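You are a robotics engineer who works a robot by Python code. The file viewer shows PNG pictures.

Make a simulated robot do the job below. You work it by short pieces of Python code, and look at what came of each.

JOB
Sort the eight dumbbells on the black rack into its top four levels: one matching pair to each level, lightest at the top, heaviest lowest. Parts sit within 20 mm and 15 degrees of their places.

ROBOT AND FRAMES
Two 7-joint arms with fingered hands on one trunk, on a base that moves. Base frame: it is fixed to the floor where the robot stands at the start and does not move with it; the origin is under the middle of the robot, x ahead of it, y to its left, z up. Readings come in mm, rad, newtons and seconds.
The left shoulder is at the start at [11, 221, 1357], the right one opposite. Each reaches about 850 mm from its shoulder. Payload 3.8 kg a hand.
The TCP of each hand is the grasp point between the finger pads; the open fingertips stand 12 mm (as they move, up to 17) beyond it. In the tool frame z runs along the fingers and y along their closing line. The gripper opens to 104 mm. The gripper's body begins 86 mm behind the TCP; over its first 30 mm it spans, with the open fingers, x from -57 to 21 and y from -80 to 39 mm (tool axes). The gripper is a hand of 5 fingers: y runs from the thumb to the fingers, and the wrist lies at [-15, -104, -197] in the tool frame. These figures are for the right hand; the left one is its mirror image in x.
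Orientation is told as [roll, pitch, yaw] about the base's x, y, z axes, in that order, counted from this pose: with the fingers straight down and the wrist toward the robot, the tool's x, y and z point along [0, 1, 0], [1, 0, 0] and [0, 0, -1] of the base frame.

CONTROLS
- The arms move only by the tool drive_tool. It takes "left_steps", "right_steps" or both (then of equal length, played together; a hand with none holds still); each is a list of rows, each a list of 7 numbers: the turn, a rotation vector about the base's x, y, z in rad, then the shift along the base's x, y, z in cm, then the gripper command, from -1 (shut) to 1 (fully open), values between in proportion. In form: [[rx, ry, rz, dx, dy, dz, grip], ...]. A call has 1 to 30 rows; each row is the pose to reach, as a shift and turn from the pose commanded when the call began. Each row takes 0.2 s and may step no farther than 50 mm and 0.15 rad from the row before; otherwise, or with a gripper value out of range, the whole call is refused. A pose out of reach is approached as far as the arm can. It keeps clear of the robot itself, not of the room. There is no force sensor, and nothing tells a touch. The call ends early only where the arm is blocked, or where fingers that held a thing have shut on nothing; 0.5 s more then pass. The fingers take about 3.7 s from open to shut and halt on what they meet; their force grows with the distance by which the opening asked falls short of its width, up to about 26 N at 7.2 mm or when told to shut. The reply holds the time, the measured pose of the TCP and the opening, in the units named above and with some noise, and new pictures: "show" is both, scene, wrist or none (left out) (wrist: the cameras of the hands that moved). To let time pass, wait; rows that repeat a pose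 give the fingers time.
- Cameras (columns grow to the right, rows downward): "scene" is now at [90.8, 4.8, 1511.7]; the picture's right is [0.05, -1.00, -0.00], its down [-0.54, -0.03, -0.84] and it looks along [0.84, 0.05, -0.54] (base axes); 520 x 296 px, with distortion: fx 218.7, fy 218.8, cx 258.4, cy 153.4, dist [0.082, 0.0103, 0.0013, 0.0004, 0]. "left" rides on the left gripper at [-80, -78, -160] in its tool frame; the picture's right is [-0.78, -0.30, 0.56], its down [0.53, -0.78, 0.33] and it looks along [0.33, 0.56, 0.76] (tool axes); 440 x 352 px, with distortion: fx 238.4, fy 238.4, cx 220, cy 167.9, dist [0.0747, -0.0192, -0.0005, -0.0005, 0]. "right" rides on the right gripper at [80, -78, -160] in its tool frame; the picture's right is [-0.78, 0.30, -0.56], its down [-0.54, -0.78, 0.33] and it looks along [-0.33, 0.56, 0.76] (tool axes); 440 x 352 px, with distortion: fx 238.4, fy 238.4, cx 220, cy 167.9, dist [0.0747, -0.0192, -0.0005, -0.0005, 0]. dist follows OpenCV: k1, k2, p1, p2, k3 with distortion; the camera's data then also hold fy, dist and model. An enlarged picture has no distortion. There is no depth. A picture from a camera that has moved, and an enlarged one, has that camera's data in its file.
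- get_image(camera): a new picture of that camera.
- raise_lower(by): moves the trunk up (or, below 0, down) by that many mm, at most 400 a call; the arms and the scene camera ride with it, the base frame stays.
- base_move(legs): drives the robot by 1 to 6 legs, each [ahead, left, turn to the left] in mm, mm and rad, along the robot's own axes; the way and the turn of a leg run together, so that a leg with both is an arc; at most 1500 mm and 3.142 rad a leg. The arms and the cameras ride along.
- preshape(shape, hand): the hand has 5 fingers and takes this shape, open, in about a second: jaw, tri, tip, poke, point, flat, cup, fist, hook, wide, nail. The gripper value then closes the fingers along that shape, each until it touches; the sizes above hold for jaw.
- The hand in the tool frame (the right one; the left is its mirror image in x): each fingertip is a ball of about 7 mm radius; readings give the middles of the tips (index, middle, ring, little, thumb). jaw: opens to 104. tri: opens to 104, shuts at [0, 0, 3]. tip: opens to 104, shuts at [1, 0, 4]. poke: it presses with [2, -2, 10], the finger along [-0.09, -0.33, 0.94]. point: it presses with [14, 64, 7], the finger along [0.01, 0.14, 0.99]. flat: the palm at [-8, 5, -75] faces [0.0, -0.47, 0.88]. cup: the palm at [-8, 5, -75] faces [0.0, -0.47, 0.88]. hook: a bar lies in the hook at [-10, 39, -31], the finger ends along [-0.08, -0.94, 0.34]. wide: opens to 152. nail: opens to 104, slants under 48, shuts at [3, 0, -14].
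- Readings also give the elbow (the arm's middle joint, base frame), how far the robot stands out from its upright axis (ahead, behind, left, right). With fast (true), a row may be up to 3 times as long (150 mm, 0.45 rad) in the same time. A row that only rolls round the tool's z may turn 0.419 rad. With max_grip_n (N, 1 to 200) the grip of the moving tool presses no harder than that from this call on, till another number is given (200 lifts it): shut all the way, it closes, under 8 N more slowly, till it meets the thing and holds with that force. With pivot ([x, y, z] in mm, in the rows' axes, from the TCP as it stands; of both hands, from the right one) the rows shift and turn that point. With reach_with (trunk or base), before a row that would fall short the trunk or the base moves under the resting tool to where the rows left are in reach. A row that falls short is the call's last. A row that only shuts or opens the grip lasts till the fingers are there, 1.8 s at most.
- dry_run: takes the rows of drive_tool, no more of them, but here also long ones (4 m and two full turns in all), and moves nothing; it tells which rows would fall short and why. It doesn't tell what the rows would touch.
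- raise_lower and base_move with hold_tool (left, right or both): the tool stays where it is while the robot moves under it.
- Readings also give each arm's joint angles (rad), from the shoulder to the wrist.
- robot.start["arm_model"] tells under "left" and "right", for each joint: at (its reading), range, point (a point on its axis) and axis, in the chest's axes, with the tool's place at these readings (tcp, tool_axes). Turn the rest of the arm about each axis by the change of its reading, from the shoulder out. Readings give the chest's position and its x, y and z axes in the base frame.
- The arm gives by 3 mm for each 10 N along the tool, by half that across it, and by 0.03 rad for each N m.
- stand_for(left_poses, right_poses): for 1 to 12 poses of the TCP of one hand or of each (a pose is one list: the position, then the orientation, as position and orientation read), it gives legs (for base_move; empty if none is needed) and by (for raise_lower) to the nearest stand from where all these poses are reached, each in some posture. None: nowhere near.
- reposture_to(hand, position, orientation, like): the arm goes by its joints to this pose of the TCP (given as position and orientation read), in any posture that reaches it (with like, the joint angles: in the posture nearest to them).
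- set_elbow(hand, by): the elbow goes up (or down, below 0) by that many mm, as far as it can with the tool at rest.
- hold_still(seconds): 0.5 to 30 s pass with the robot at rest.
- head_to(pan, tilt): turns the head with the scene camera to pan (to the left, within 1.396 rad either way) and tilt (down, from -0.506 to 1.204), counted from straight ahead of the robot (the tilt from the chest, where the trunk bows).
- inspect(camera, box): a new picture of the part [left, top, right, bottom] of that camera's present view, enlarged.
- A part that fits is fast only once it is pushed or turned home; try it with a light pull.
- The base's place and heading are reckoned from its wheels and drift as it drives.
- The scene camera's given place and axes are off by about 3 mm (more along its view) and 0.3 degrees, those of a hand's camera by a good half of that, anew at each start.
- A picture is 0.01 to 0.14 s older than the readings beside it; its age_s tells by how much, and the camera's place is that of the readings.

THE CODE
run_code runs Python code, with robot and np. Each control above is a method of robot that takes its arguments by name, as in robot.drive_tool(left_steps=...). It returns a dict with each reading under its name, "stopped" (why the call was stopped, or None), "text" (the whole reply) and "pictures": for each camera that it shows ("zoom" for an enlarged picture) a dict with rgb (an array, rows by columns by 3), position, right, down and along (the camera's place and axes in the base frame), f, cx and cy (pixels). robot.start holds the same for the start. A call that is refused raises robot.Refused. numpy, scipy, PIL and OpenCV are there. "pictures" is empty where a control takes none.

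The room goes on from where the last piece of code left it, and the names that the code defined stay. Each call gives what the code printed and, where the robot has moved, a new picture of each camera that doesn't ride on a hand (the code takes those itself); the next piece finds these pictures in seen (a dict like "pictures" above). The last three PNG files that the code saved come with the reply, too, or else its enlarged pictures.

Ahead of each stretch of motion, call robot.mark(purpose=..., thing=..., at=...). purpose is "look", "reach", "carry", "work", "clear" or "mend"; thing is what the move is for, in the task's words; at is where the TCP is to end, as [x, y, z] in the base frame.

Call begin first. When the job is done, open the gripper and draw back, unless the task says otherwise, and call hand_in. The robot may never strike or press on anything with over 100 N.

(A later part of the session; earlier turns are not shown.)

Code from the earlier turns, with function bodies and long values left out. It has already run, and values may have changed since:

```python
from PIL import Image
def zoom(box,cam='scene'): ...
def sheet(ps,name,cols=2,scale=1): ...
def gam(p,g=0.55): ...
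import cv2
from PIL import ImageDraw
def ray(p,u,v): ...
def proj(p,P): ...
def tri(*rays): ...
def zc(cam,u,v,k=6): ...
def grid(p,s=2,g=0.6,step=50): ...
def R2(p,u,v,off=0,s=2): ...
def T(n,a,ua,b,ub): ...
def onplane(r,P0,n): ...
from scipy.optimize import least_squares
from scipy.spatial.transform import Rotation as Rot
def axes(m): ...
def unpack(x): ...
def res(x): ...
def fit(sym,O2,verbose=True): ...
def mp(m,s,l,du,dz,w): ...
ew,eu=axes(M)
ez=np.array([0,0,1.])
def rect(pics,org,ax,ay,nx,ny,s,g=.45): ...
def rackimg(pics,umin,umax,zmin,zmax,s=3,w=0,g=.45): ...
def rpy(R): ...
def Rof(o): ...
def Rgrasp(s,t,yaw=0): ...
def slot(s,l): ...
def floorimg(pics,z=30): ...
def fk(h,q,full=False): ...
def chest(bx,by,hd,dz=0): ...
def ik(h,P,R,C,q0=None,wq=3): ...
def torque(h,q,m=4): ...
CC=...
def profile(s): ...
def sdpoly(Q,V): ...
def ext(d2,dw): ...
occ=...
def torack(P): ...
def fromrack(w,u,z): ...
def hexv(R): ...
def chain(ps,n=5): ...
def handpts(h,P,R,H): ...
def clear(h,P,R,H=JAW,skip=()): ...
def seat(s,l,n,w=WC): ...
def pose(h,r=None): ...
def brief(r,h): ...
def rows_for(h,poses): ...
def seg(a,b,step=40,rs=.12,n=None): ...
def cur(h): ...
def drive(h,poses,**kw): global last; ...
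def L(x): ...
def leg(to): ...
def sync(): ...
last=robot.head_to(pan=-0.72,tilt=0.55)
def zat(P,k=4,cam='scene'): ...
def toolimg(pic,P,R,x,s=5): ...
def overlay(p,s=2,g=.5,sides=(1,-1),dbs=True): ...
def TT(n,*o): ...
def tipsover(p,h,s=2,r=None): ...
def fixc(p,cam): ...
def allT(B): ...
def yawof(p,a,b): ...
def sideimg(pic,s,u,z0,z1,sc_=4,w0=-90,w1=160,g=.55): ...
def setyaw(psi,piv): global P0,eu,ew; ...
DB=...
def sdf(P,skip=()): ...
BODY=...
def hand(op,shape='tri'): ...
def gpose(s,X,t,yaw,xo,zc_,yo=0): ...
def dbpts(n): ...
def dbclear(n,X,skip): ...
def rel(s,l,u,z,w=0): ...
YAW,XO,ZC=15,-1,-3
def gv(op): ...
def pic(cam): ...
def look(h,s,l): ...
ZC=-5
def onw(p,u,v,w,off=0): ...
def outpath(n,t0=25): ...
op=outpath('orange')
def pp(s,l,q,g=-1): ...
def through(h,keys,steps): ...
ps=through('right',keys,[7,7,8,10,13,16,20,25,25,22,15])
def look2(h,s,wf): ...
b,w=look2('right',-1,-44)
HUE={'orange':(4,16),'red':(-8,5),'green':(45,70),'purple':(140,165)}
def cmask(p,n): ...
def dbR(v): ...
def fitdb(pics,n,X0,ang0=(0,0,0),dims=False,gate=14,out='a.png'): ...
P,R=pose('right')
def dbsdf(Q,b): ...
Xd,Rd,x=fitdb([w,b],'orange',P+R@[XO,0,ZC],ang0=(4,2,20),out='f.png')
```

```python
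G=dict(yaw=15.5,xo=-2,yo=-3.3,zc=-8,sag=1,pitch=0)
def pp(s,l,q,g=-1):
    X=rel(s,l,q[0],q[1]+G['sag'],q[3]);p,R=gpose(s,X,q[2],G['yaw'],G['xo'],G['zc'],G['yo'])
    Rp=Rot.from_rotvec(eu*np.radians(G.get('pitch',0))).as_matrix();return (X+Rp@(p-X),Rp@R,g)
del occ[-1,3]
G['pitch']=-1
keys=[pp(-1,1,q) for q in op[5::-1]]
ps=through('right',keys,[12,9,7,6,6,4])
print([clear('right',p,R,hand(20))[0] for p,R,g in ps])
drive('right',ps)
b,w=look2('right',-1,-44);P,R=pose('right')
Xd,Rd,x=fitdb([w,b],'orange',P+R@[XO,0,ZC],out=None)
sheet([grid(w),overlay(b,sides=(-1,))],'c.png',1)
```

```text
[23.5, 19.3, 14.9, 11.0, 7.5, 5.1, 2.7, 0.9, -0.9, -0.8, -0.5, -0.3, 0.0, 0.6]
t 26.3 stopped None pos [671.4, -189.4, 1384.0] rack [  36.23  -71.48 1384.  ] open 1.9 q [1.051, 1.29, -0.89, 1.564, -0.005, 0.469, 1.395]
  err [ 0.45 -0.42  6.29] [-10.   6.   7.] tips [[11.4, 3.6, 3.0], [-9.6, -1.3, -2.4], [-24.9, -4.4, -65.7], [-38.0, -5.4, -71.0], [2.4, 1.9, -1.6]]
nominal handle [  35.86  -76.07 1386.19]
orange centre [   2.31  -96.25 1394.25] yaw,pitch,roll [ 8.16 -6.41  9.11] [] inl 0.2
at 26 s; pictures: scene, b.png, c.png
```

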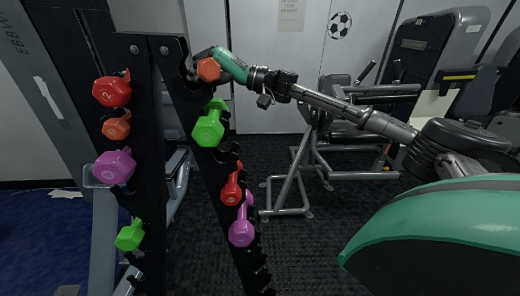

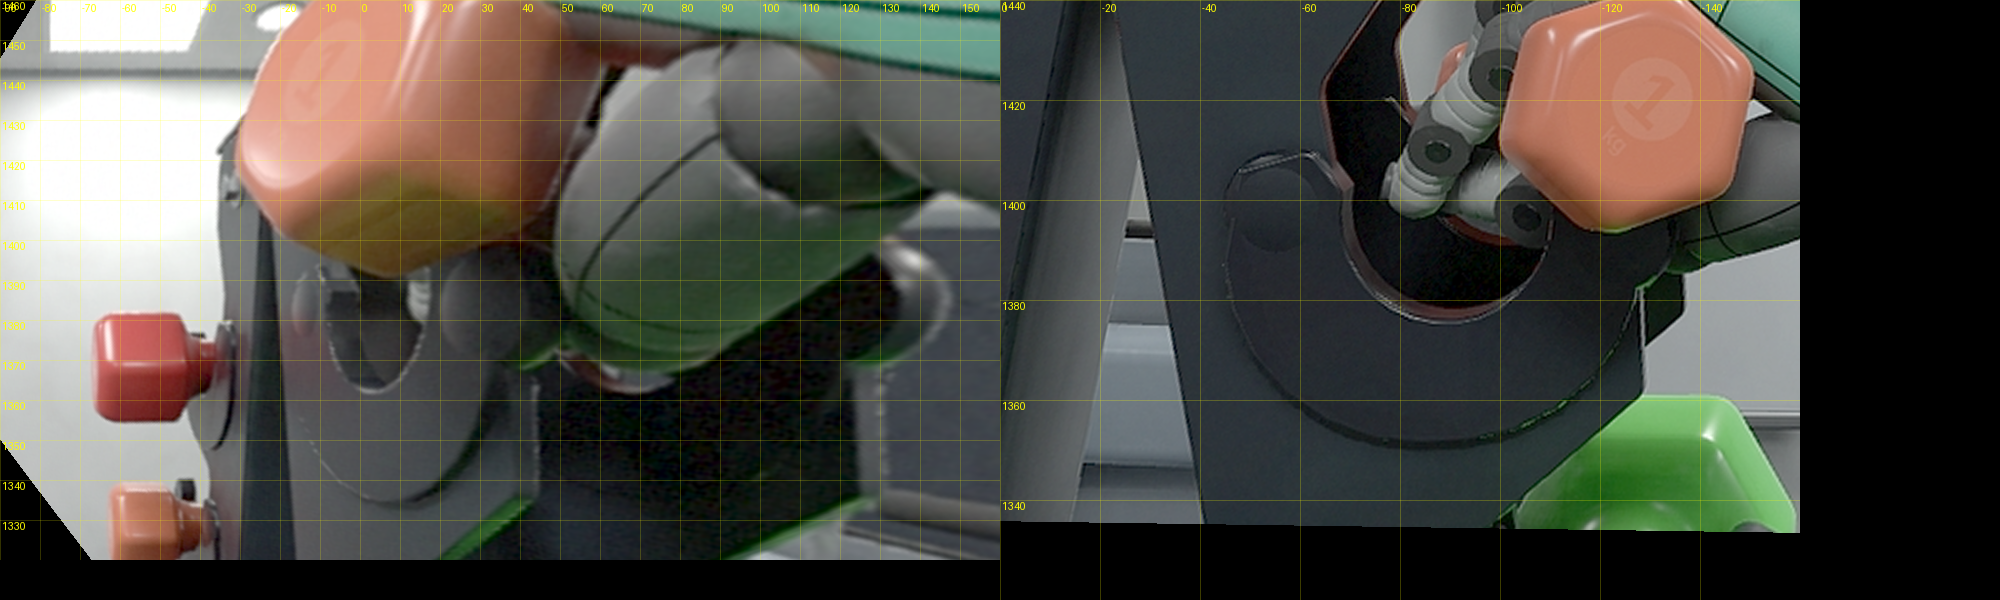

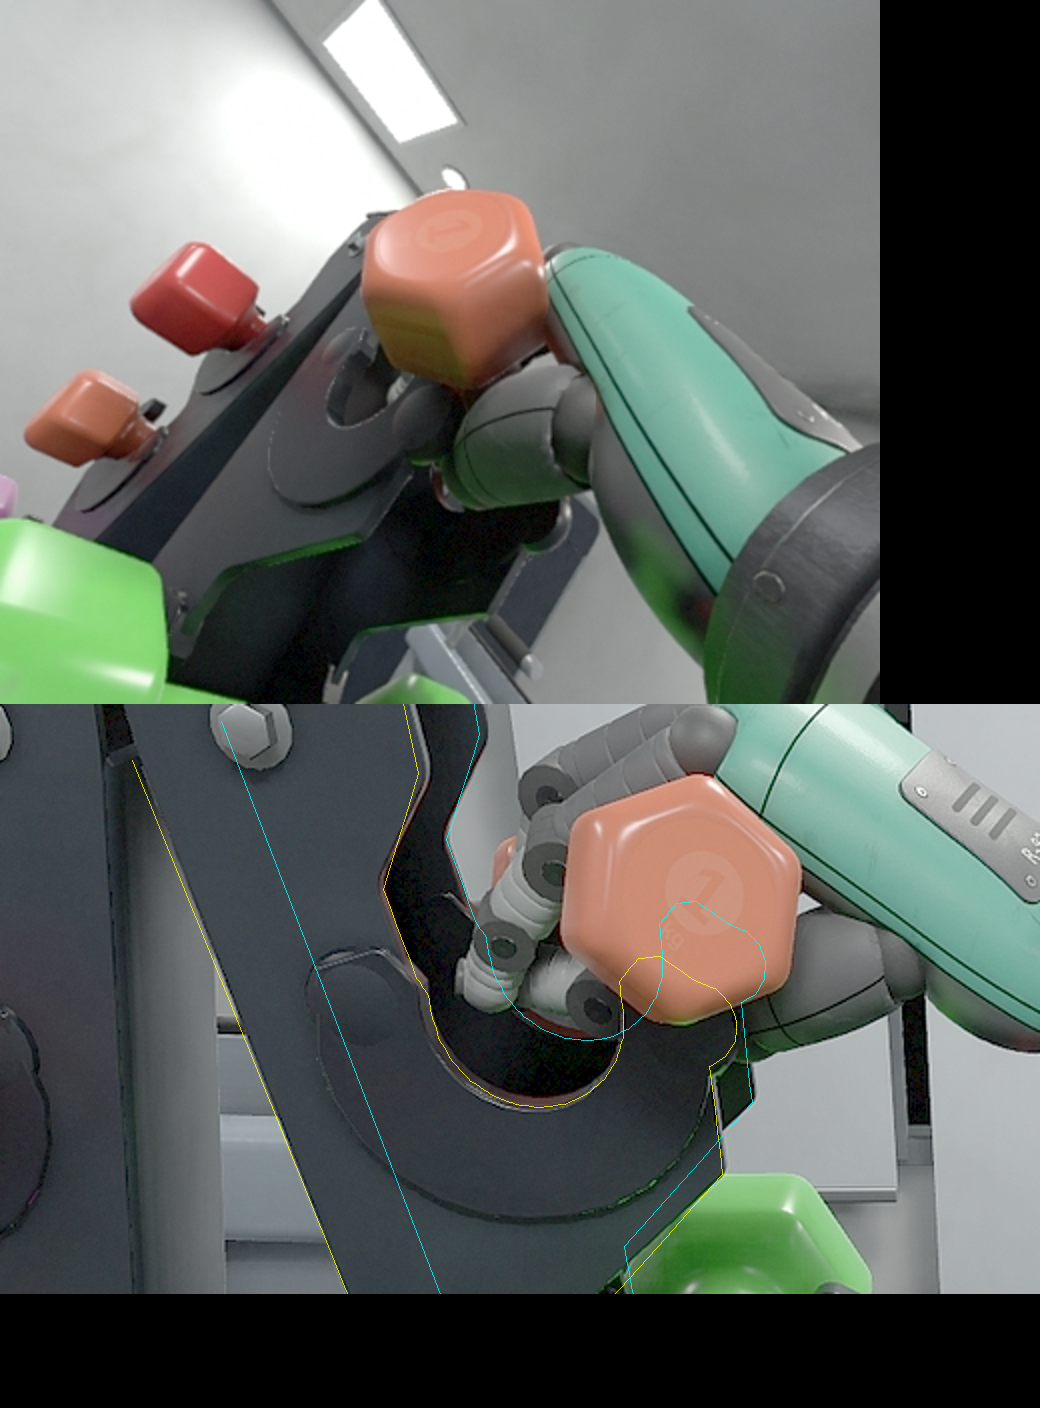

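```python
Xd,Rd,x=fitdb([w,b],'orange',fromrack(36,-100,1403),ang0=(20,12,-20),gate=20,out='f.png')
print(R.T@(Xd-P),R.T@Rd[:,0])
for ww in(5,66):
    a=Rd[:,0];t=(ww-torack(Xd)[0,0])/(a@ew);print(torack(Xd+a*t))
print([torack(P+R@t)[0] for t in last['right_fingertips']])
zz1=fixc(zc('right',225,200,3),'right');sheet([grid(zz1,g=.4)],'g.png',1)
```

```text
orange centre [  38.68  -98.59 1400.91] yaw,pitch,roll [ 21.77  11.71 -10.48] [] inl 0.44
[-10.88   3.51 -29.94] [-0.77 -0.04  0.64]
[[   5.   -112.05 1408.43]]
[[  66.    -87.68 1394.81]]
[array([  25.99,  -64.64, 1384.55]), array([  44.86,  -76.38, 1385.05]), array([  42.76, -136.44, 1410.33]), array([  53.98, -144.56, 1413.3 ]), array([  33.46,  -71.49, 1386.07])]
at 26 s; pictures: g.png
```

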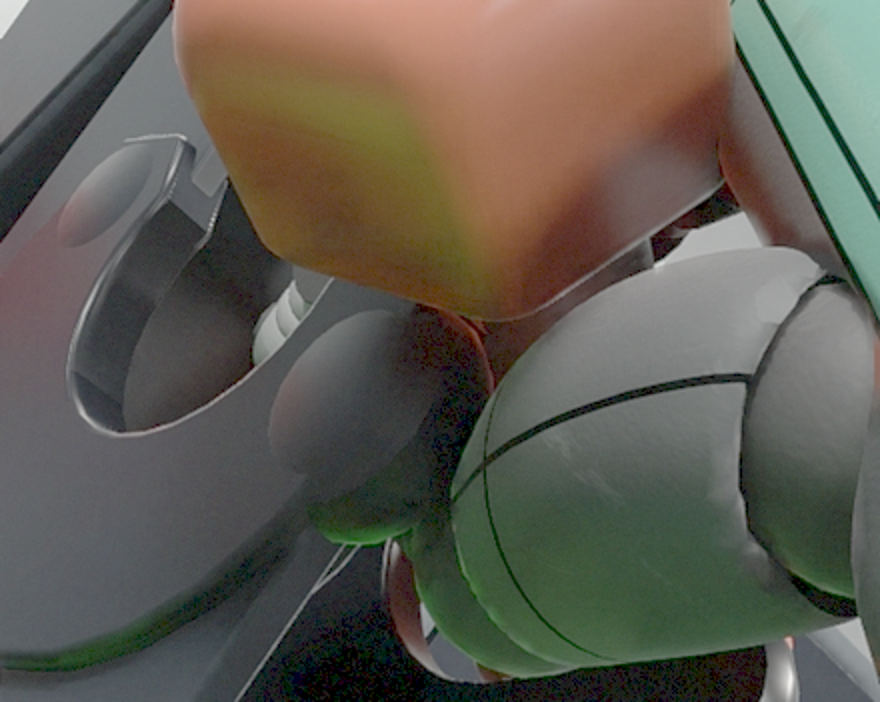

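```python
def ontool(p,u,v,x,h='right'):
    P,R=pose(h);return R.T@(onplane(R2(p,u,v),P+R[:,0]*x,R[:,0])-P)
for n,u,v,x_ in(('iPIP',554,168,19),('iDIP',504,243,18),('itip',490,284,11),('mPIP',538,92,0),('tIP',596,302,10),('iMCP',702,36,14),('thenar',825,268,4)): print(n,ontool(b,u,v,x_))
def hand(op,shape='tri'):
    y=op/2+7
    def mix(*ps): return [np.interp(op,[0,44,102],[p[i] for p in ps]) for i in range(4)]
    f=[chain([[14,30,-80,10],mix([11,30,-33,8],[10.5,42,-36,8],[10.5,45,-37,8]),mix([10,15,-11,7],[8.5,38,-12,7],[8.5,54,-13,7]),[7.5,y,3.5,6.7]],6),
       chain([[-7,33,-82,10],mix([-8,40,-36,8],[-8,54,-36,8],[-8,64,-41,8]),mix([-8.5,20,-12,7],[-8.5,41,-10,7],[-8.5,66,-12,7]),[-9,y,3,6.7]],6),
       chain([[4,-35,-95,14],mix([4,-36,-72,16],[4,-36,-72,16],[3,-38,-72,16]),mix([3,-34,-50,11],[3,-37,-50,11],[2,-44,-52,11]),mix([1,-20,-15,8.5],[1,-34,-18,8.5],[1,-55,-18,8.5]),[0,-y,2.5,7.2]],6)]
    if shape=='tri':
        f+=[chain([[-28,29,-83,10],[-27,20,-38,8],mix([-25.5,-6,-48,7],[-25.5,-3,-41,7],[-25.5,-2,-39.5,7]),mix([-25,-4,-65,6.5],[-25,-7,-56,6.5],[-24.4,-6.6,-55,6.5])],6),chain([[-48,22,-87,9],[-43,17,-49,7],[-39,-2,-51,6.5],[-36.7,-7,-66,6]],6)]
    else:
        f+=[chain([[-28,29,-83,10],mix([-28,32,-37,8],[-28,44,-38,8],[-28,50,-40,8]),mix([-28,17,-14,7],[-28,38,-14,7],[-28,57,-16,7]),[-28,y,0,6.5]],6),chain([[-48,22,-87,9],mix([-45,22,-50,7],[-45,29,-50,7],[-45,40,-54,7]),mix([-42,10,-12,6],[-42.5,29,-12,6],[-43,57,-19,6])],6)]
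    return np.vstack([BODY]+f)
print('now',clear('right',P,R,hand(0)))
hc=R.T@(Xd-P);ha=R.T@Rd[:,0]
for t in(30,36,42,48):
  for yaw in(15.5,20,25):
    for u,z in((8,21),(0,20),(-1,12)):
      best=max([(clear('right',*gpose(-1,rel(-1,1,u,z,dw),t,yaw,hc[0],hc[2],hc[1]),hand(0)),dw) for dw in(3,6,9)],key=lambda a:a[0][0])
      X=rel(-1,1,u,z,best[1]);p_,R_=gpose(-1,X,t,yaw,hc[0],hc[2],hc[1]);a=R_@ha
      E=[X+a*(ww-torack(X)[0,0])/(a@ew) for ww in(5,66)]
      print(t,yaw,u,z,best,[(torack(e)[0,1:]*[-1,1]-CC[-1,1]).round(0).tolist() for e in E],(sdf(np.array(E))-13.7).round(1))
```

```text
iPIP [ 19.    20.92 -35.45]
iDIP [ 18.    11.37 -12.6 ]
itip [11.    3.79  1.51]
mPIP [ -0.    34.91 -31.02]
tIP [ 10.   -10.25 -20.82]
iMCP [ 14.    30.59 -82.1 ]
thenar [  4.   -25.92 -76.18]
now (-0.1, array([  3., -34., -54.]))
30 15.5 8 21 ((-0.9, array([  4., -36., -68.])), 9) [[23.0, 32.0], [-0.0, 15.0]] [6.3 9.8]
30 15.5 0 20 ((-5.2, array([  4., -36., -72.])), 9) [[15.0, 31.0], [-8.0, 14.0]] [8.5 3.2]
30 15.5 -1 12 ((-6.1, array([  4., -36., -72.])), 9) [[14.0, 23.0], [-9.0, 6.0]] [ 3.1 -0.5]
30 20 8 21 ((-4.1, array([  4., -36., -68.])), 9) [[20.0, 30.0], [2.0, 16.0]] [5.4 8.7]
30 20 0 20 ((-8.6, array([  4., -36., -72.])), 9) [[12.0, 29.0], [-6.0, 15.0]] [9.  5.1]
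30 20 -1 12 ((-9.2, array([  4., -36., -72.])), 9) [[11.0, 21.0], [-7.0, 7.0]] [4.  1.3]
30 25 8 21 ((-7.5, array([  4., -36., -68.])), 9) [[16.0, 28.0], [3.0, 17.0]] [5.3 7.5]
30 25 0 20 ((-12.1, array([  4., -36., -72.])), 9) [[8.0, 27.0], [-5.0, 16.0]] [9.9 7. ]
30 25 -1 12 ((-12.8, array([  4., -36., -77.])), 9) [[7.0, 19.0], [-6.0, 8.0]] [5.  3.3]
36 15.5 8 21 ((0.7, array([  4., -35., -63.])), 9) [[22.0, 33.0], [1.0, 14.0]] [8. 9.]
36 15.5 0 20 ((-2.8, array([  4., -36., -68.])), 9) [[14.0, 32.0], [-7.0, 13.0]] [10.4  3.6]
36 15.5 -1 12 ((-5.4, array([  4., -36., -72.])), 9) [[13.0, 24.0], [-8.0, 5.0]] [ 5. -0.]
36 20 8 21 ((-2.1, array([  4., -35., -63.])), 9) [[19.0, 31.0], [2.0, 16.0]] [6.9 7.9]
36 20 0 20 ((-5.9, array([  4., -36., -72.])), 9) [[11.0, 30.0], [-6.0, 15.0]] [10.5  5.5]
36 20 -1 12 ((-8.7, array([  4., -36., -72.])), 9) [[10.0, 22.0], [-7.0, 7.0]] [5.5 1.7]
36 25 8 21 ((-5.2, array([  4., -36., -68.])), 9) [[16.0, 29.0], [4.0, 17.0]] [6.4 7. ]
36 25 0 20 ((-9.8, array([  4., -36., -72.])), 9) [[8.0, 28.0], [-4.0, 16.0]] [11.   7.3]
36 25 -1 12 ((-12.2, array([  4., -36., -72.])), 9) [[7.0, 20.0], [-5.0, 8.0]] [6.1 3.6]
42 15.5 8 21 ((2.8, array([  3., -35., -59.])), 9) [[20.0, 34.0], [1.0, 14.0]] [9.6 8. ]
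42 15.5 0 20 ((-0.4, array([  4., -35., -63.])), 9) [[12.0, 33.0], [-7.0, 13.0]] [12.2  3.9]
42 15.5 -1 12 ((-3.6, array([  4., -36., -72.])), 9) [[11.0, 25.0], [-8.0, 5.0]] [6.9 0.7]
42 20 8 21 ((0.4, array([  3., -35., -59.])), 9) [[18.0, 32.0], [3.0, 15.0]] [8.3 7.1]
42 20 0 20 ((-3.5, array([  4., -36., -68.])), 9) [[10.0, 31.0], [-5.0, 14.0]] [12.   5.8]
42 20 -1 12 ((-7.1, array([  4., -36., -72.])), 9) [[9.0, 23.0], [-6.0, 6.0]] [7.  2.2]
42 25 8 21 ((-2.7, array([  4., -35., -63.])), 9) [[15.0, 29.0], [4.0, 16.0]] [7.5 6.4]
42 25 0 20 ((-7.0, array([  4., -36., -68.])), 9) [[7.0, 28.0], [-4.0, 15.0]] [12.1  7.7]
42 25 -1 12 ((-11.0, array([  4., -36., -72.])), 9) [[6.0, 20.0], [-5.0, 7.0]] [7.3 3.9]
48 15.5 8 21 ((4.8, array([  3., -34., -54.])), 9) [[19.0, 36.0], [2.0, 13.0]] [11.2  7.1]
48 15.5 0 20 ((2.2, array([  4., -35., -63.])), 9) [[11.0, 35.0], [-6.0, 12.0]] [14.1  4.3]
48 15.5 -1 12 ((-1.7, array([  4., -36., -68.])), 9) [[10.0, 27.0], [-7.0, 4.0]] [8.8 1.4]
48 20 8 21 ((2.5, array([  3., -35., -59.])), 9) [[16.0, 33.0], [3.0, 15.0]] [9.7 6.4]
48 20 0 20 ((-0.6, array([  4., -35., -63.])), 9) [[8.0, 32.0], [-5.0, 14.0]] [13.5  6.2]
48 20 -1 12 ((-4.9, array([  4., -36., -68.])), 9) [[7.0, 24.0], [-6.0, 6.0]] [8.5 2.8]
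48 25 8 21 ((-0.2, array([  3., -35., -59.])), 9) [[14.0, 30.0], [5.0, 16.0]] [8.5 5.8]
48 25 0 20 ((-3.6, array([  4., -35., -63.])), 9) [[6.0, 29.0], [-3.0, 15.0]] [13.2  8.1]
48 25 -1 12 ((-8.3, array([  4., -36., -68.])), 9) [[5.0, 21.0], [-4.0, 7.0]] [8.4 4.4]
at 26 s; pictures: none, as the robot has not moved
```

```python
robot.mark(purpose='mend',thing='orange 1 kg dumbbell into the top cradle, right side',at=L(seat(-1,1,'orange')))
def hp(s,l,u,z,dw,t,yaw,g=-1): return gpose(s,rel(s,l,u,z,dw),t,yaw,-s*hc[0],hc[2],hc[1])+(g,)
keys=[hp(-1,1,18,22,4,28,17),hp(-1,1,9,24,4,33,20),hp(-1,1,1,20,5,37,22)]
drive('right',through('right',keys,[6,5,5]))
b,w=look2('right',-1,-44);P,R=pose('right')
Xd,Rd,x=fitdb([w,b],'orange',P+R@hc,ang0=(14,12,-20),gate=20,out='f.png')
def ends(Xd,Rd,s,l):
    a=Rd[:,0];E=[Xd+a*(ww-torack(Xd)[0,0])/(a@ew) for ww in(5,66)];print('ends rel',[(torack(e)[0,1:]*[s,1]-CC[s,l]).round(1).tolist() for e in E])
print(R.T@(Xd-P),R.T@Rd[:,0]);ends(Xd,Rd,-1,1)
```

```text
t 28.1 stopped None pos [679.4, -180.2, 1384.4] rack [  42.77  -61.19 1384.4 ] open 0.2 q [1.426, 1.304, -1.225, 1.607, -0.518, 0.353, 1.866]
  err [ 0.61 -3.64  0.86] [-1.  1.  7.] tips [[9.2, 4.7, 3.2], [-10.2, -4.2, -1.9], [-24.9, -4.4, -65.7], [-38.0, -5.4, -71.0], [2.6, 1.6, -1.4]]
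nominal handle [  41.85  -65.19 1387.42]
orange centre [  42.19  -86.74 1404.97] yaw,pitch,roll [ 11.94  13.37 -25.4 ] [] inl 0.52
[-11.56   1.02 -30.69] [-0.77 -0.07  0.63]
ends rel [[14.6, 28.5], [1.7, 13.7]]
at 28 s; pictures: scene, b.png
```

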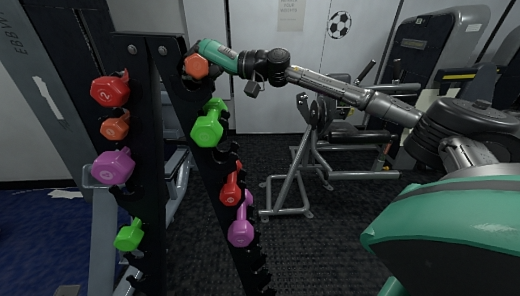

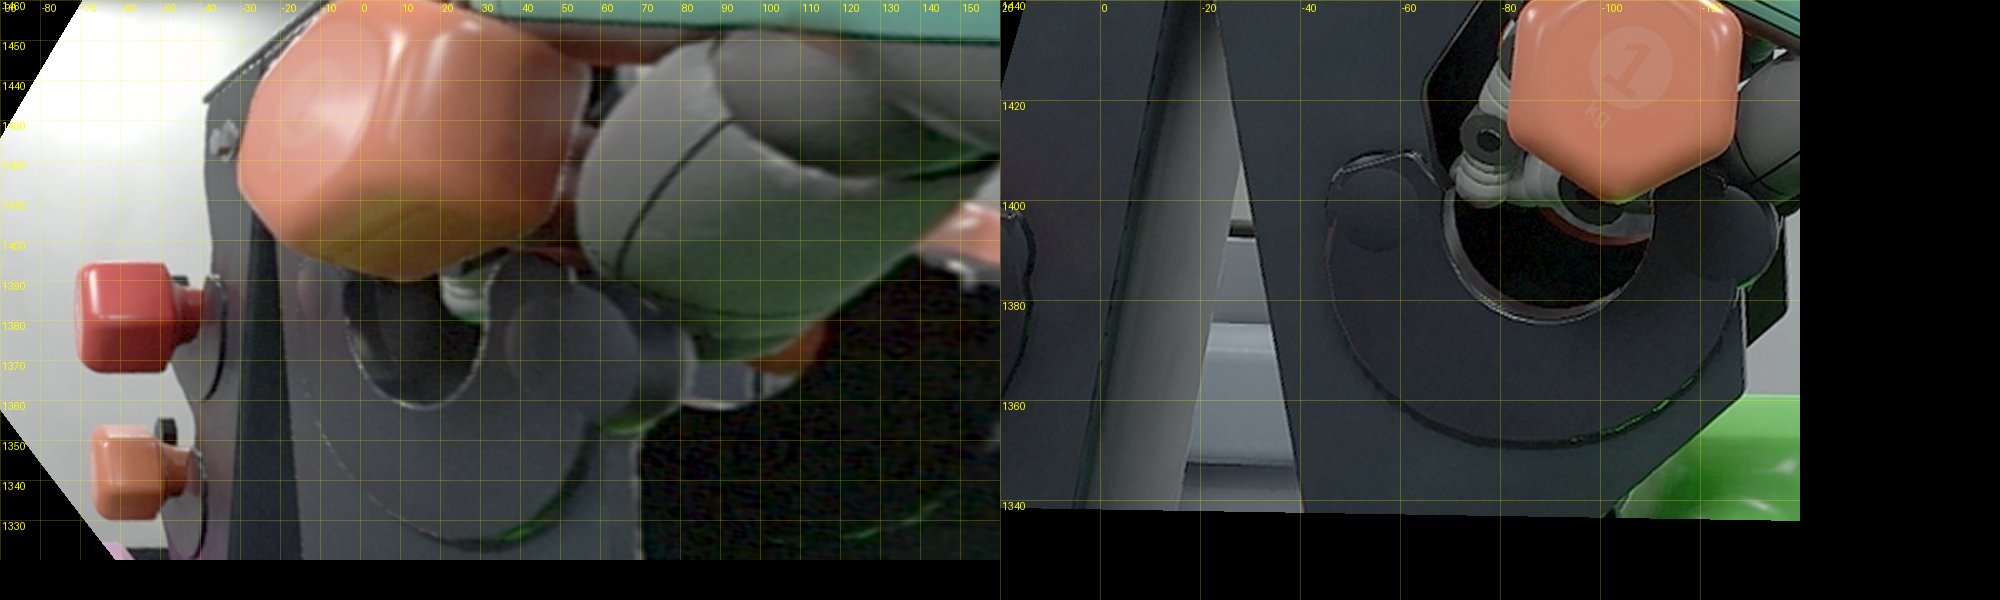

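View /workdir/runs/start0/f.png

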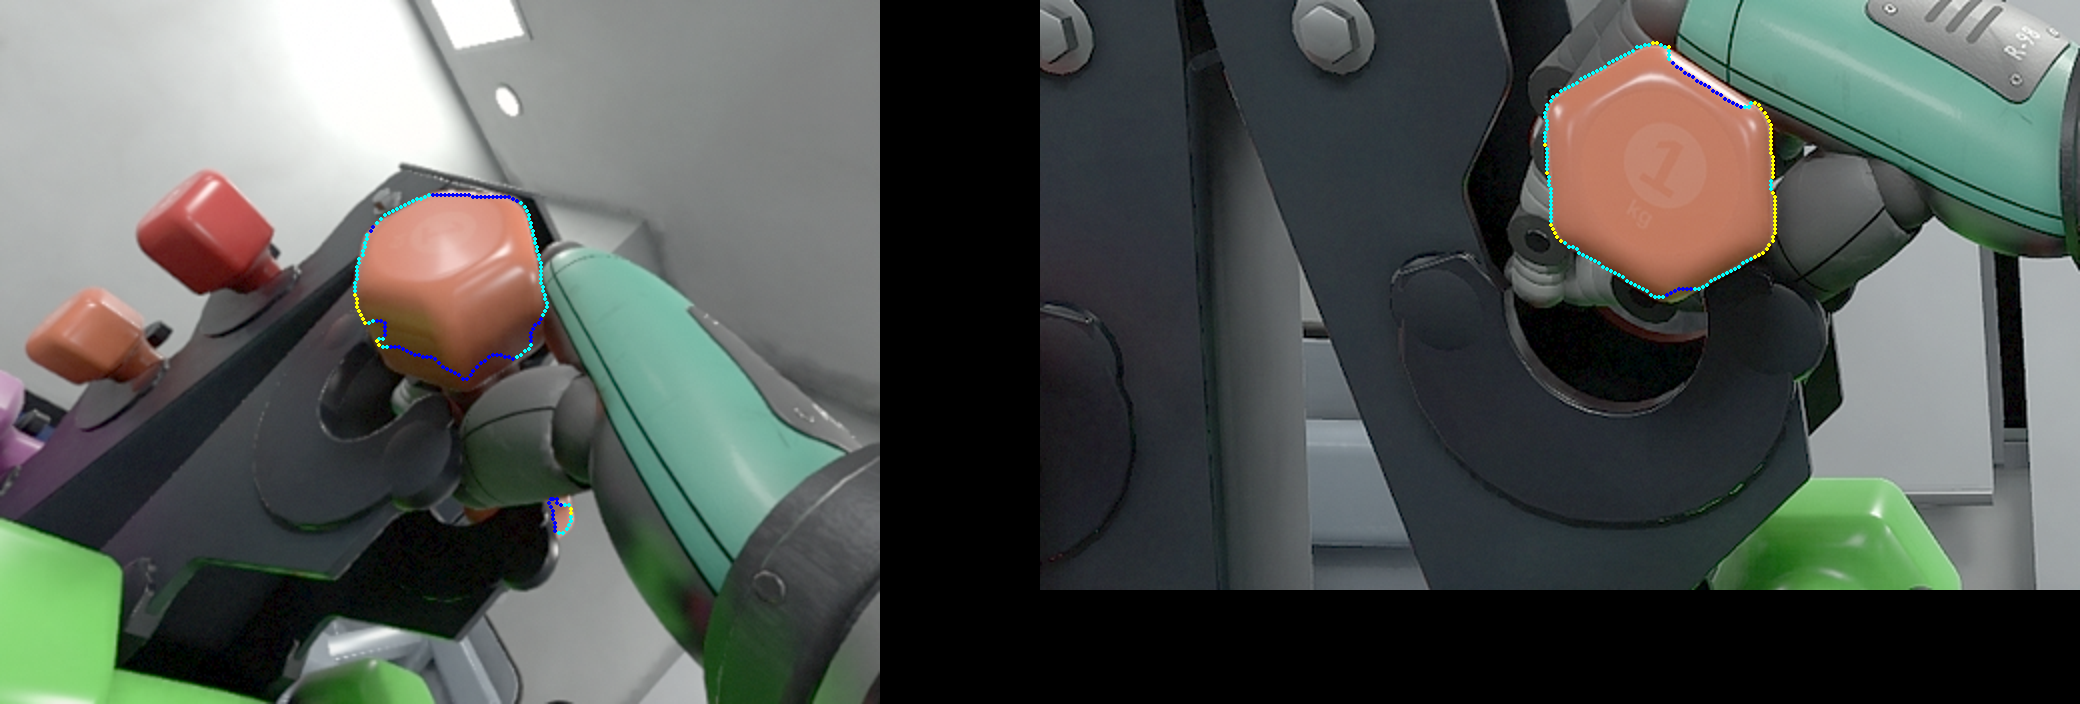

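```python
keys=[hp(-1,1,5,16,4,37,20,gv(10)),hp(-1,1,6,12,3,35,18,gv(42))]
ps=seg(cur('right'),keys[0],n=4)+seg(keys[0],keys[1],n=9)
print([clear('right',p,R,hand((g+1)*52))[0] for p,R,g in ps])
drive('right',ps)
b,w=look2('right',-1,-44);P,R=pose('right')
Xd,Rd,x=fitdb([w,b],'orange',seat(-1,1,'orange'),gate=25,out='f2.png');ends(Xd,Rd,-1,1);print(R.T@(Xd-P),R.T@Rd[:,0])
```

```text
[-9.5, -9.2, -8.7, -8.4, -8.4, -8.4, -8.4, -8.4, -8.4, -8.3, -8.1, -8.0, -7.9]
t 31.2 stopped None pos [673.8, -181.6, 1380.3] rack [  37.44  -63.41 1380.3 ] open 42.9 q [1.333, 1.3, -1.141, 1.578, -0.375, 0.417, 1.749]
  err [-0.18 -1.47  3.93] [-4. -4.  4.] tips [[9.2, 28.3, 4.5], [-9.5, 28.2, 3.5], [-25.6, -7.1, -55.4], [-36.5, -8.4, -62.4], [1.6, -31.5, 3.3]]
nominal handle [  36.85  -67.55 1383.21]
orange centre [  14.99  -77.95 1379.23] yaw,pitch,roll [  1.62  -3.08 -59.82] [] inl 0.15
ends rel [[-1.8, -6.8], [-3.5, -3.5]]
[ 17.93  -9.11 -17.66] [-0.95  0.05  0.3 ]
at 31 s; pictures: scene, b.png
```

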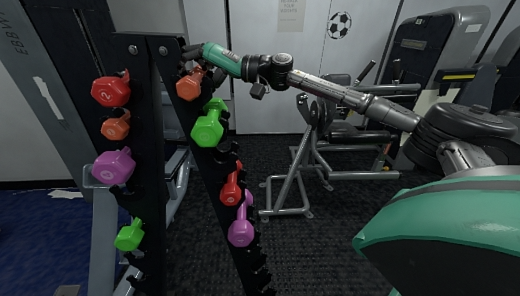

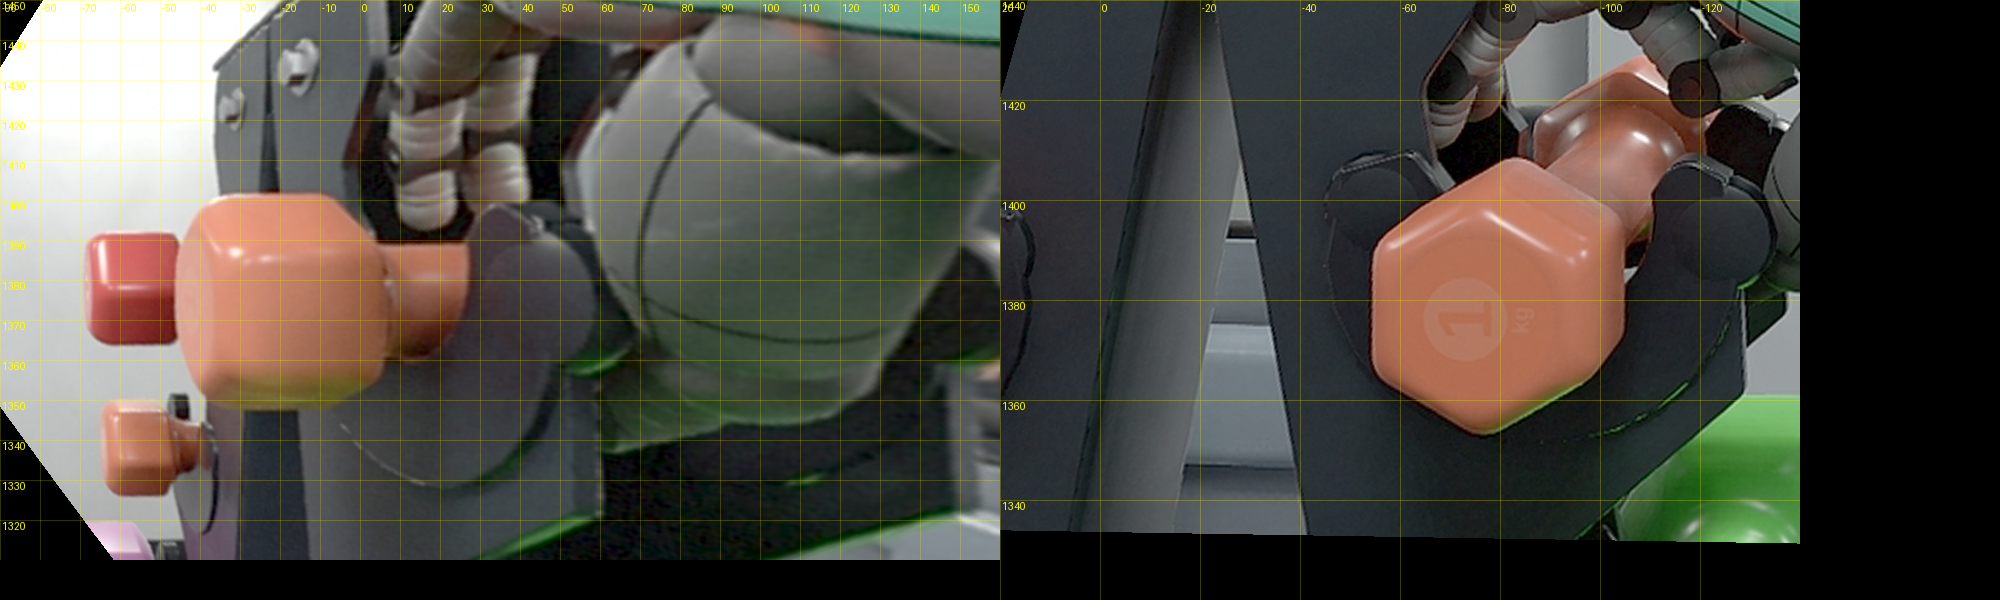

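```python
DB['orange'].update(a=22.7)
Xd,Rd,x=fitdb([w,b],'orange',seat(-1,1,'orange'),ang0=(0,0,30),gate=8,out='f2.png');ends(Xd,Rd,-1,1);print(R.T@(Xd-P),R.T@Rd[:,0])
for zc_ in(2,0):
  for yaw in(10,14,17):
    print(zc_,yaw,[(t,)+tuple(clear('right',*gpose(-1,seat(-1,1,'orange'),t,yaw,-1,zc_),hand(30))) for t in(5,10,20,38,42)])
```

```text
orange centre [  36.52  -76.08 1376.49] yaw,pitch,roll [-0.71  0.13 30.39] [] inl 0.53
ends rel [[-4.3, -8.9], [-3.6, -9.1]]
[ -1.59 -10.41  -8.07] [-0.95 -0.01  0.3 ]
2 10 [(5, 0.9, array([-26.,  10., -40.])), (10, 1.5, array([-26.,   6., -41.])), (20, 2.9, array([-26.,   1., -42.])), (38, 6.8, array([  3., -35., -43.])), (42, 6.3, array([  3., -35., -43.]))]
2 14 [(5, 3.6, array([  2., -33., -37.])), (10, 3.4, array([  3., -35., -43.])), (20, 4.6, array([  2., -33., -37.])), (38, 3.9, array([  3., -35., -43.])), (42, 3.5, array([  3., -35., -43.]))]
2 17 [(5, -0.2, array([  3., -35., -43.])), (10, 1.1, array([  3., -35., -43.])), (20, 2.6, array([  2., -33., -37.])), (38, 1.9, array([  3., -35., -43.])), (42, 1.3, array([  3., -35., -43.]))]
0 10 [(5, 0.5, array([-26.,  10., -40.])), (10, 1.1, array([-26.,  10., -40.])), (20, 2.1, array([-26.,   1., -42.])), (38, 5.4, array([-26.,   1., -42.])), (42, 6.1, array([  3., -35., -43.]))]
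0 14 [(5, 2.0, array([  3., -35., -43.])), (10, 2.9, array([  3., -35., -43.])), (20, 4.5, array([  2., -33., -37.])), (38, 3.7, array([  3., -35., -43.])), (42, 3.3, array([  3., -35., -43.]))]
0 17 [(5, -0.2, array([  3., -35., -43.])), (10, 0.6, array([  3., -35., -43.])), (20, 2.6, array([  2., -33., -37.])), (38, 1.8, array([  3., -35., -43.])), (42, 1.2, array([  3., -35., -43.]))]
at 31 s; pictures: none, as the robot has not moved
```

View /workdir/runs/start0/f2.png

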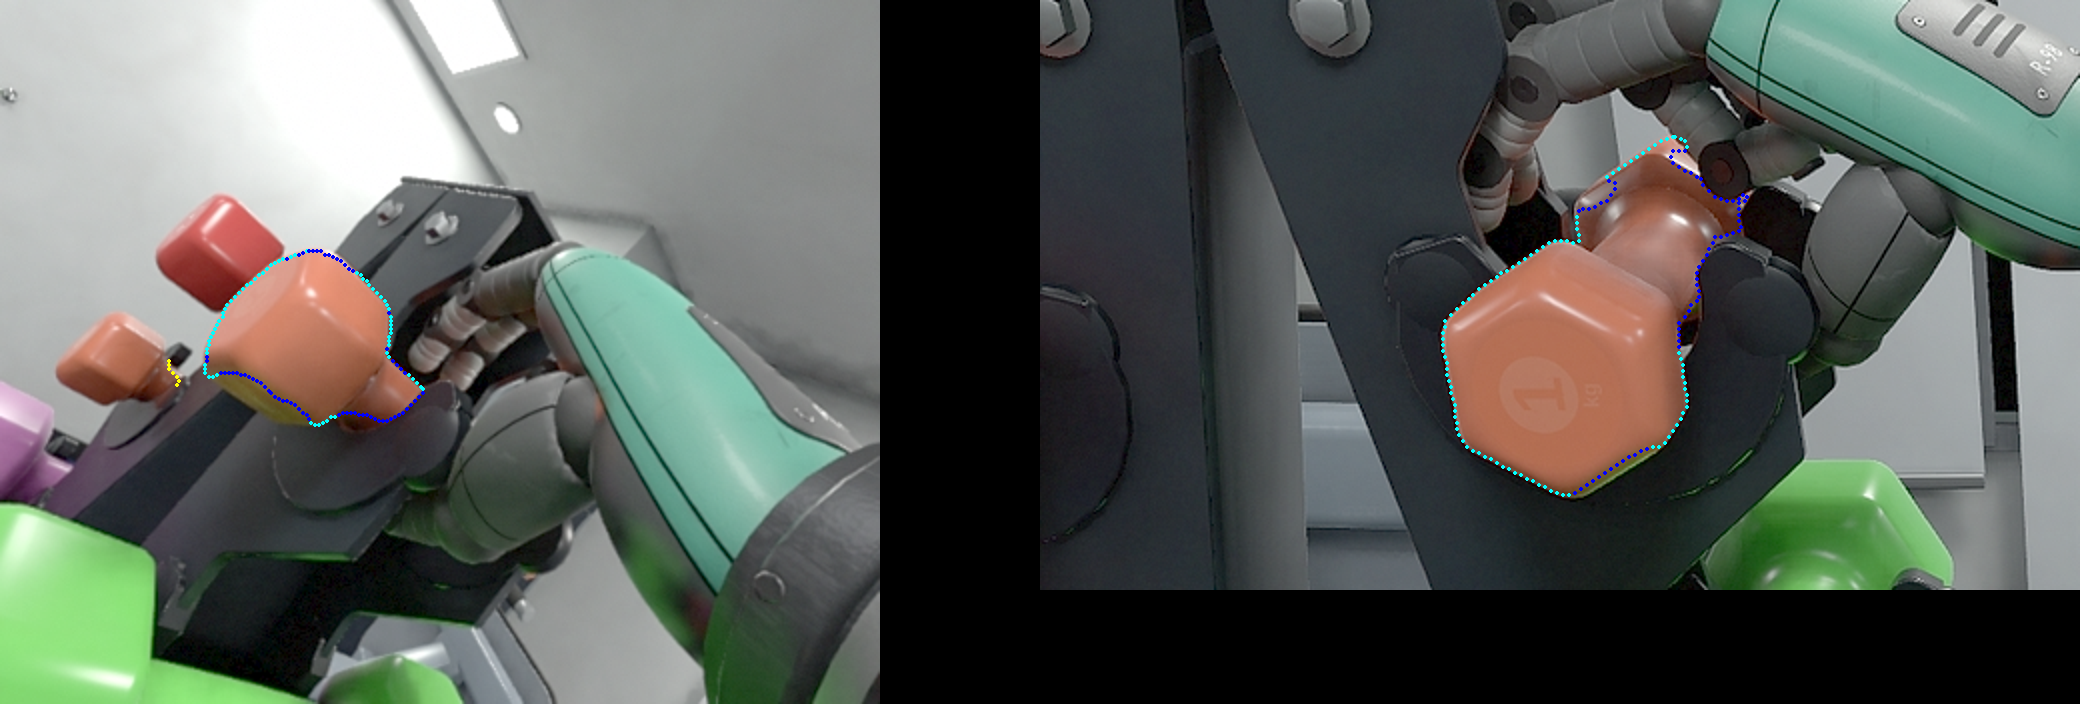

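```python
Xs=Xd.copy()
def gp(X,t,g,zc_=1,yaw=13): return gpose(-1,X,t,yaw,-1,zc_)+(g,)
k0=gp(Xs,38,gv(42))
ps=seg(cur('right'),k0,n=4)+[gp(Xs,38,-1)]+through('right',[],[])
k1=gp(Xs+ez*6,33,-1);k2=gp(Xs+ez*6,12,-1);k3=gp(Xs+ez*1,8,-1)
ps+=seg(ps[-1],k1,n=2)+seg(k1,k2,n=4)+seg(k2,k3,n=2)
drive('right',ps,max_grip_n=20)
b,w=look2('right',-1,-44);P,R=pose('right')
Xd,Rd,x=fitdb([w,b],'orange',Xs,ang0=(0,0,0),gate=8,out='f3.png');ends(Xd,Rd,-1,1);print(R.T@(Xd-P),R.T@Rd[:,0])
```

```text
t 35.5 stopped None pos [669.1, -195.3, 1378.5] rack [  34.84  -77.66 1378.5 ] open 18.5 q [0.738, 1.182, -0.653, 1.517, 0.476, 0.628, 0.922]
  err [-0.6  -0.75  0.9 ] [-0. -1. -6.] tips [[9.0, 14.9, 3.9], [-8.5, 15.3, 3.6], [-24.7, -4.8, -65.0], [-38.0, -5.4, -71.2], [-0.1, -20.4, 3.5]]
nominal handle [  34.66  -82.7  1379.21]
orange centre [  36.71  -79.37 1371.79] yaw,pitch,roll [-1.09  4.99 -0.42] [] inl 0.5
ends rel [[-1.2, -10.9], [-0.1, -16.3]]
[-1.99 -6.88 -0.31] [-0.97 -0.09  0.22]
at 36 s; pictures: scene, b.png
```

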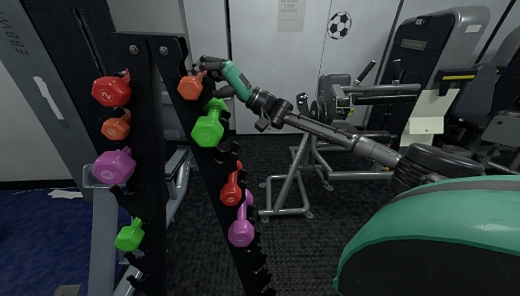

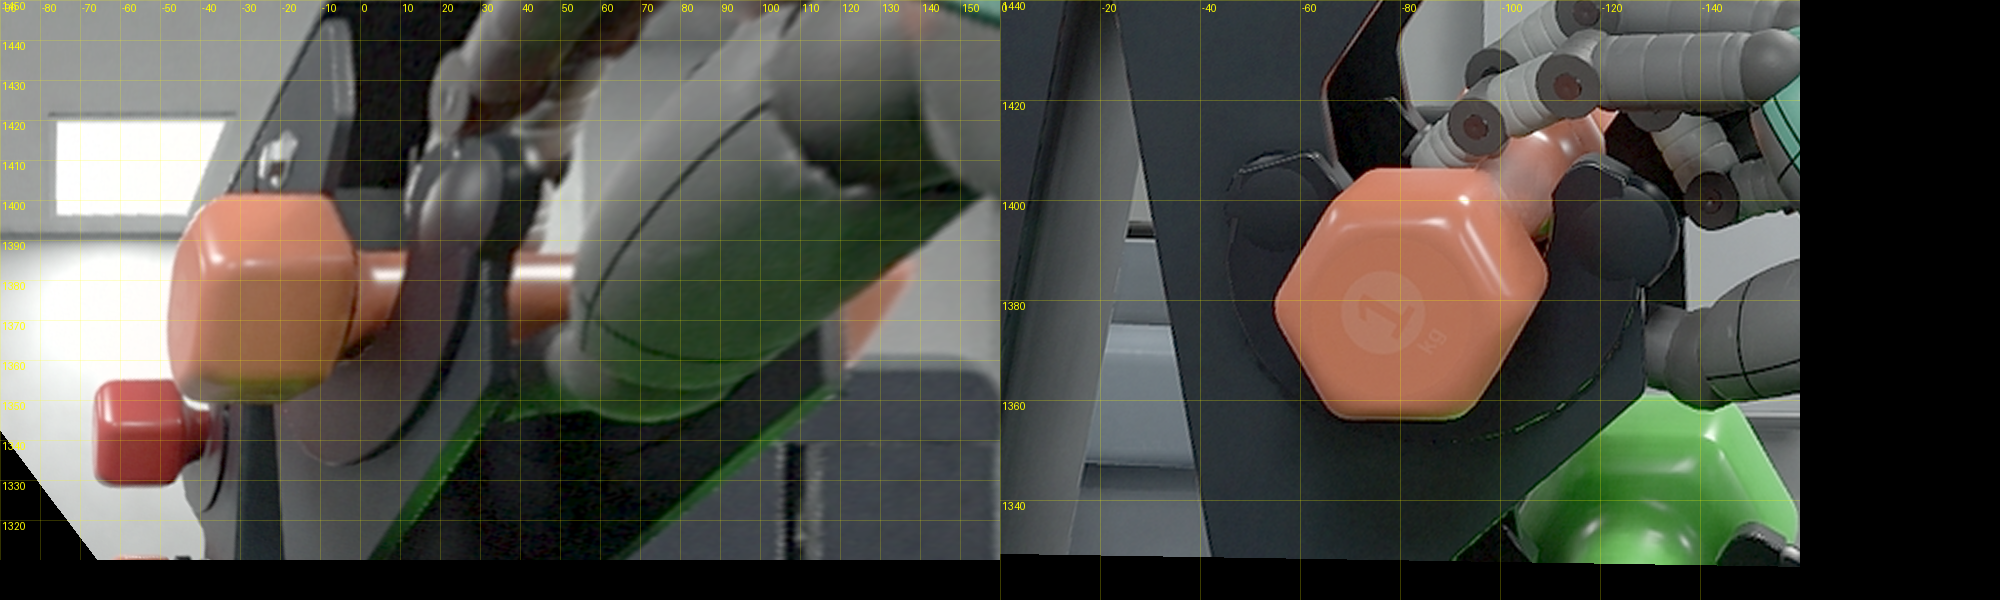

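```python
occ[-1,1]='orange'
def rear(s,X,n,g,yaw=18,t=0,back=0):
    b=DB[n];R=Rgrasp(s,np.radians(t),np.radians(yaw));C=X+ew*(b['L']/2-b['hl']/2)
    return (C-R@[0,0,3+back],R,g)
def front(s,X,n,g,beta=45,t=0,back=0):
    b=DB[n];be=np.radians(beta);z=ew*np.cos(be)+s*eu*np.sin(be);R=np.stack([np.cross(ez,z),ez,z],1);C=X-ew*(b['L']/2-b['hl']/2)
    return (C-R@[0,0,3+back],R,g)
C=lambda dz:chest(-1.4,-223.4,.52,dz)
for n,l,dz in(('green',2,-100),('green',3,-100),('red',4,-200),('red',2,-200),('purple',5,-380),('purple',4,-380)):
    for du,dzz in((0,0),(80,40)):
        X=seat(-1,l,n)-eu*du+ez*dzz
        p,R,_=rear(-1,X,n,0);q,e=ik('right',p,R,C(dz),[.6,1.2,-.8,1.3,.4,.9,1.]);s1=f"{q} {e:.1f} {clear('right',p,R,hand(2*DB[n]['a']+18),[(-1,l)])[0]}"
        p,R,_=front(-1,X,n,0);best=min([ik('left',p,R,C(dz),[.9,.4,-.7,1.1,q5,q6,q7]) for q5,q6,q7 in((0,.7,1.2),)],key=lambda a:a[1])
        print(n,l,du,s1,'|',best[0],round(best[1],1),clear('left',p,R,hand(2*DB[n]['a']+18),[(-1,l)])[0])
```

```text
green 2 0 [ 0.83  1.03 -0.67  1.17  0.46  0.82  0.93] 0.0 11.4 | [ 1.1  -0.24 -0.89  0.78 -0.1   0.79  1.05] 0.1 14.1
green 2 80 [ 0.76  1.24 -0.62  1.23  0.53  0.87  1.04] 0.0 44.7 | [ 1.1  -0.35 -0.9   0.87 -0.09  0.61  0.99] 0.1 17.3
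green 3 0 [ 0.7   0.95 -0.69  0.99  0.47  1.05  0.85] 0.1 11.4 | [ 1.05 -0.35 -1.02  0.47  0.06  1.04  0.85] 0.8 2.3
green 3 80 [ 0.6   1.17 -0.64  1.1   0.57  1.1   0.93] 0.0 44.7 | [ 1.12 -0.35 -1.31  0.68  0.5   0.84  0.63] 1.3 -2.5
red 4 0 [ 0.64  1.01 -0.67  1.03  0.51  1.08  0.85] 0.0 6.6 | [ 1.12 -0.35 -1.35  0.46  0.48  1.03  0.73] 4.0 21.1
red 4 80 [ 0.54  1.22 -0.63  1.11  0.62  1.14  0.92] 0.0 40.5 | [ 1.21 -0.35 -1.52  0.72  0.83  0.83  0.48] 8.8 33.4
red 2 0 [ 1.01  1.09 -0.7   1.25  0.39  0.65  1.09] 0.0 7.1 | [ 1.28 -0.25 -0.87  0.8  -0.08  0.66  1.18] 0.1 15.8
red 2 80 [ 1.01  1.27 -0.66  1.26  0.38  0.72  1.26] 0.0 40.5 | [ 1.37 -0.35 -0.96  0.81  0.13  0.51  1.02] 0.2 14.3
purple 5 0 [ 0.66  1.06 -0.67  1.02  0.51  1.09  0.91] 0.0 15.5 | [ 0.97 -0.35 -0.99  0.66  0.01  0.88  0.82] 0.3 31.7
purple 5 80 [ 0.58  1.26 -0.64  1.06  0.61  1.16  1.  ] 0.0 49.0 | [ 1.22 -0.35 -1.51  0.81  0.89  0.77  0.4 ] 5.8 47.9
purple 4 0 [ 0.92  1.16 -0.67  1.21  0.43  0.77  1.09] 0.0 15.3 | [ 1.17 -0.27 -0.89  0.93 -0.09  0.58  1.09] 0.0 28.6
purple 4 80 [ 0.91  1.32 -0.63  1.19  0.43  0.85  1.25] 0.0 49.0 | [ 1.33 -0.35 -1.09  0.91  0.42  0.47  0.76] 0.3 43.4
at 36 s; pictures: none, as the robot has not moved
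```

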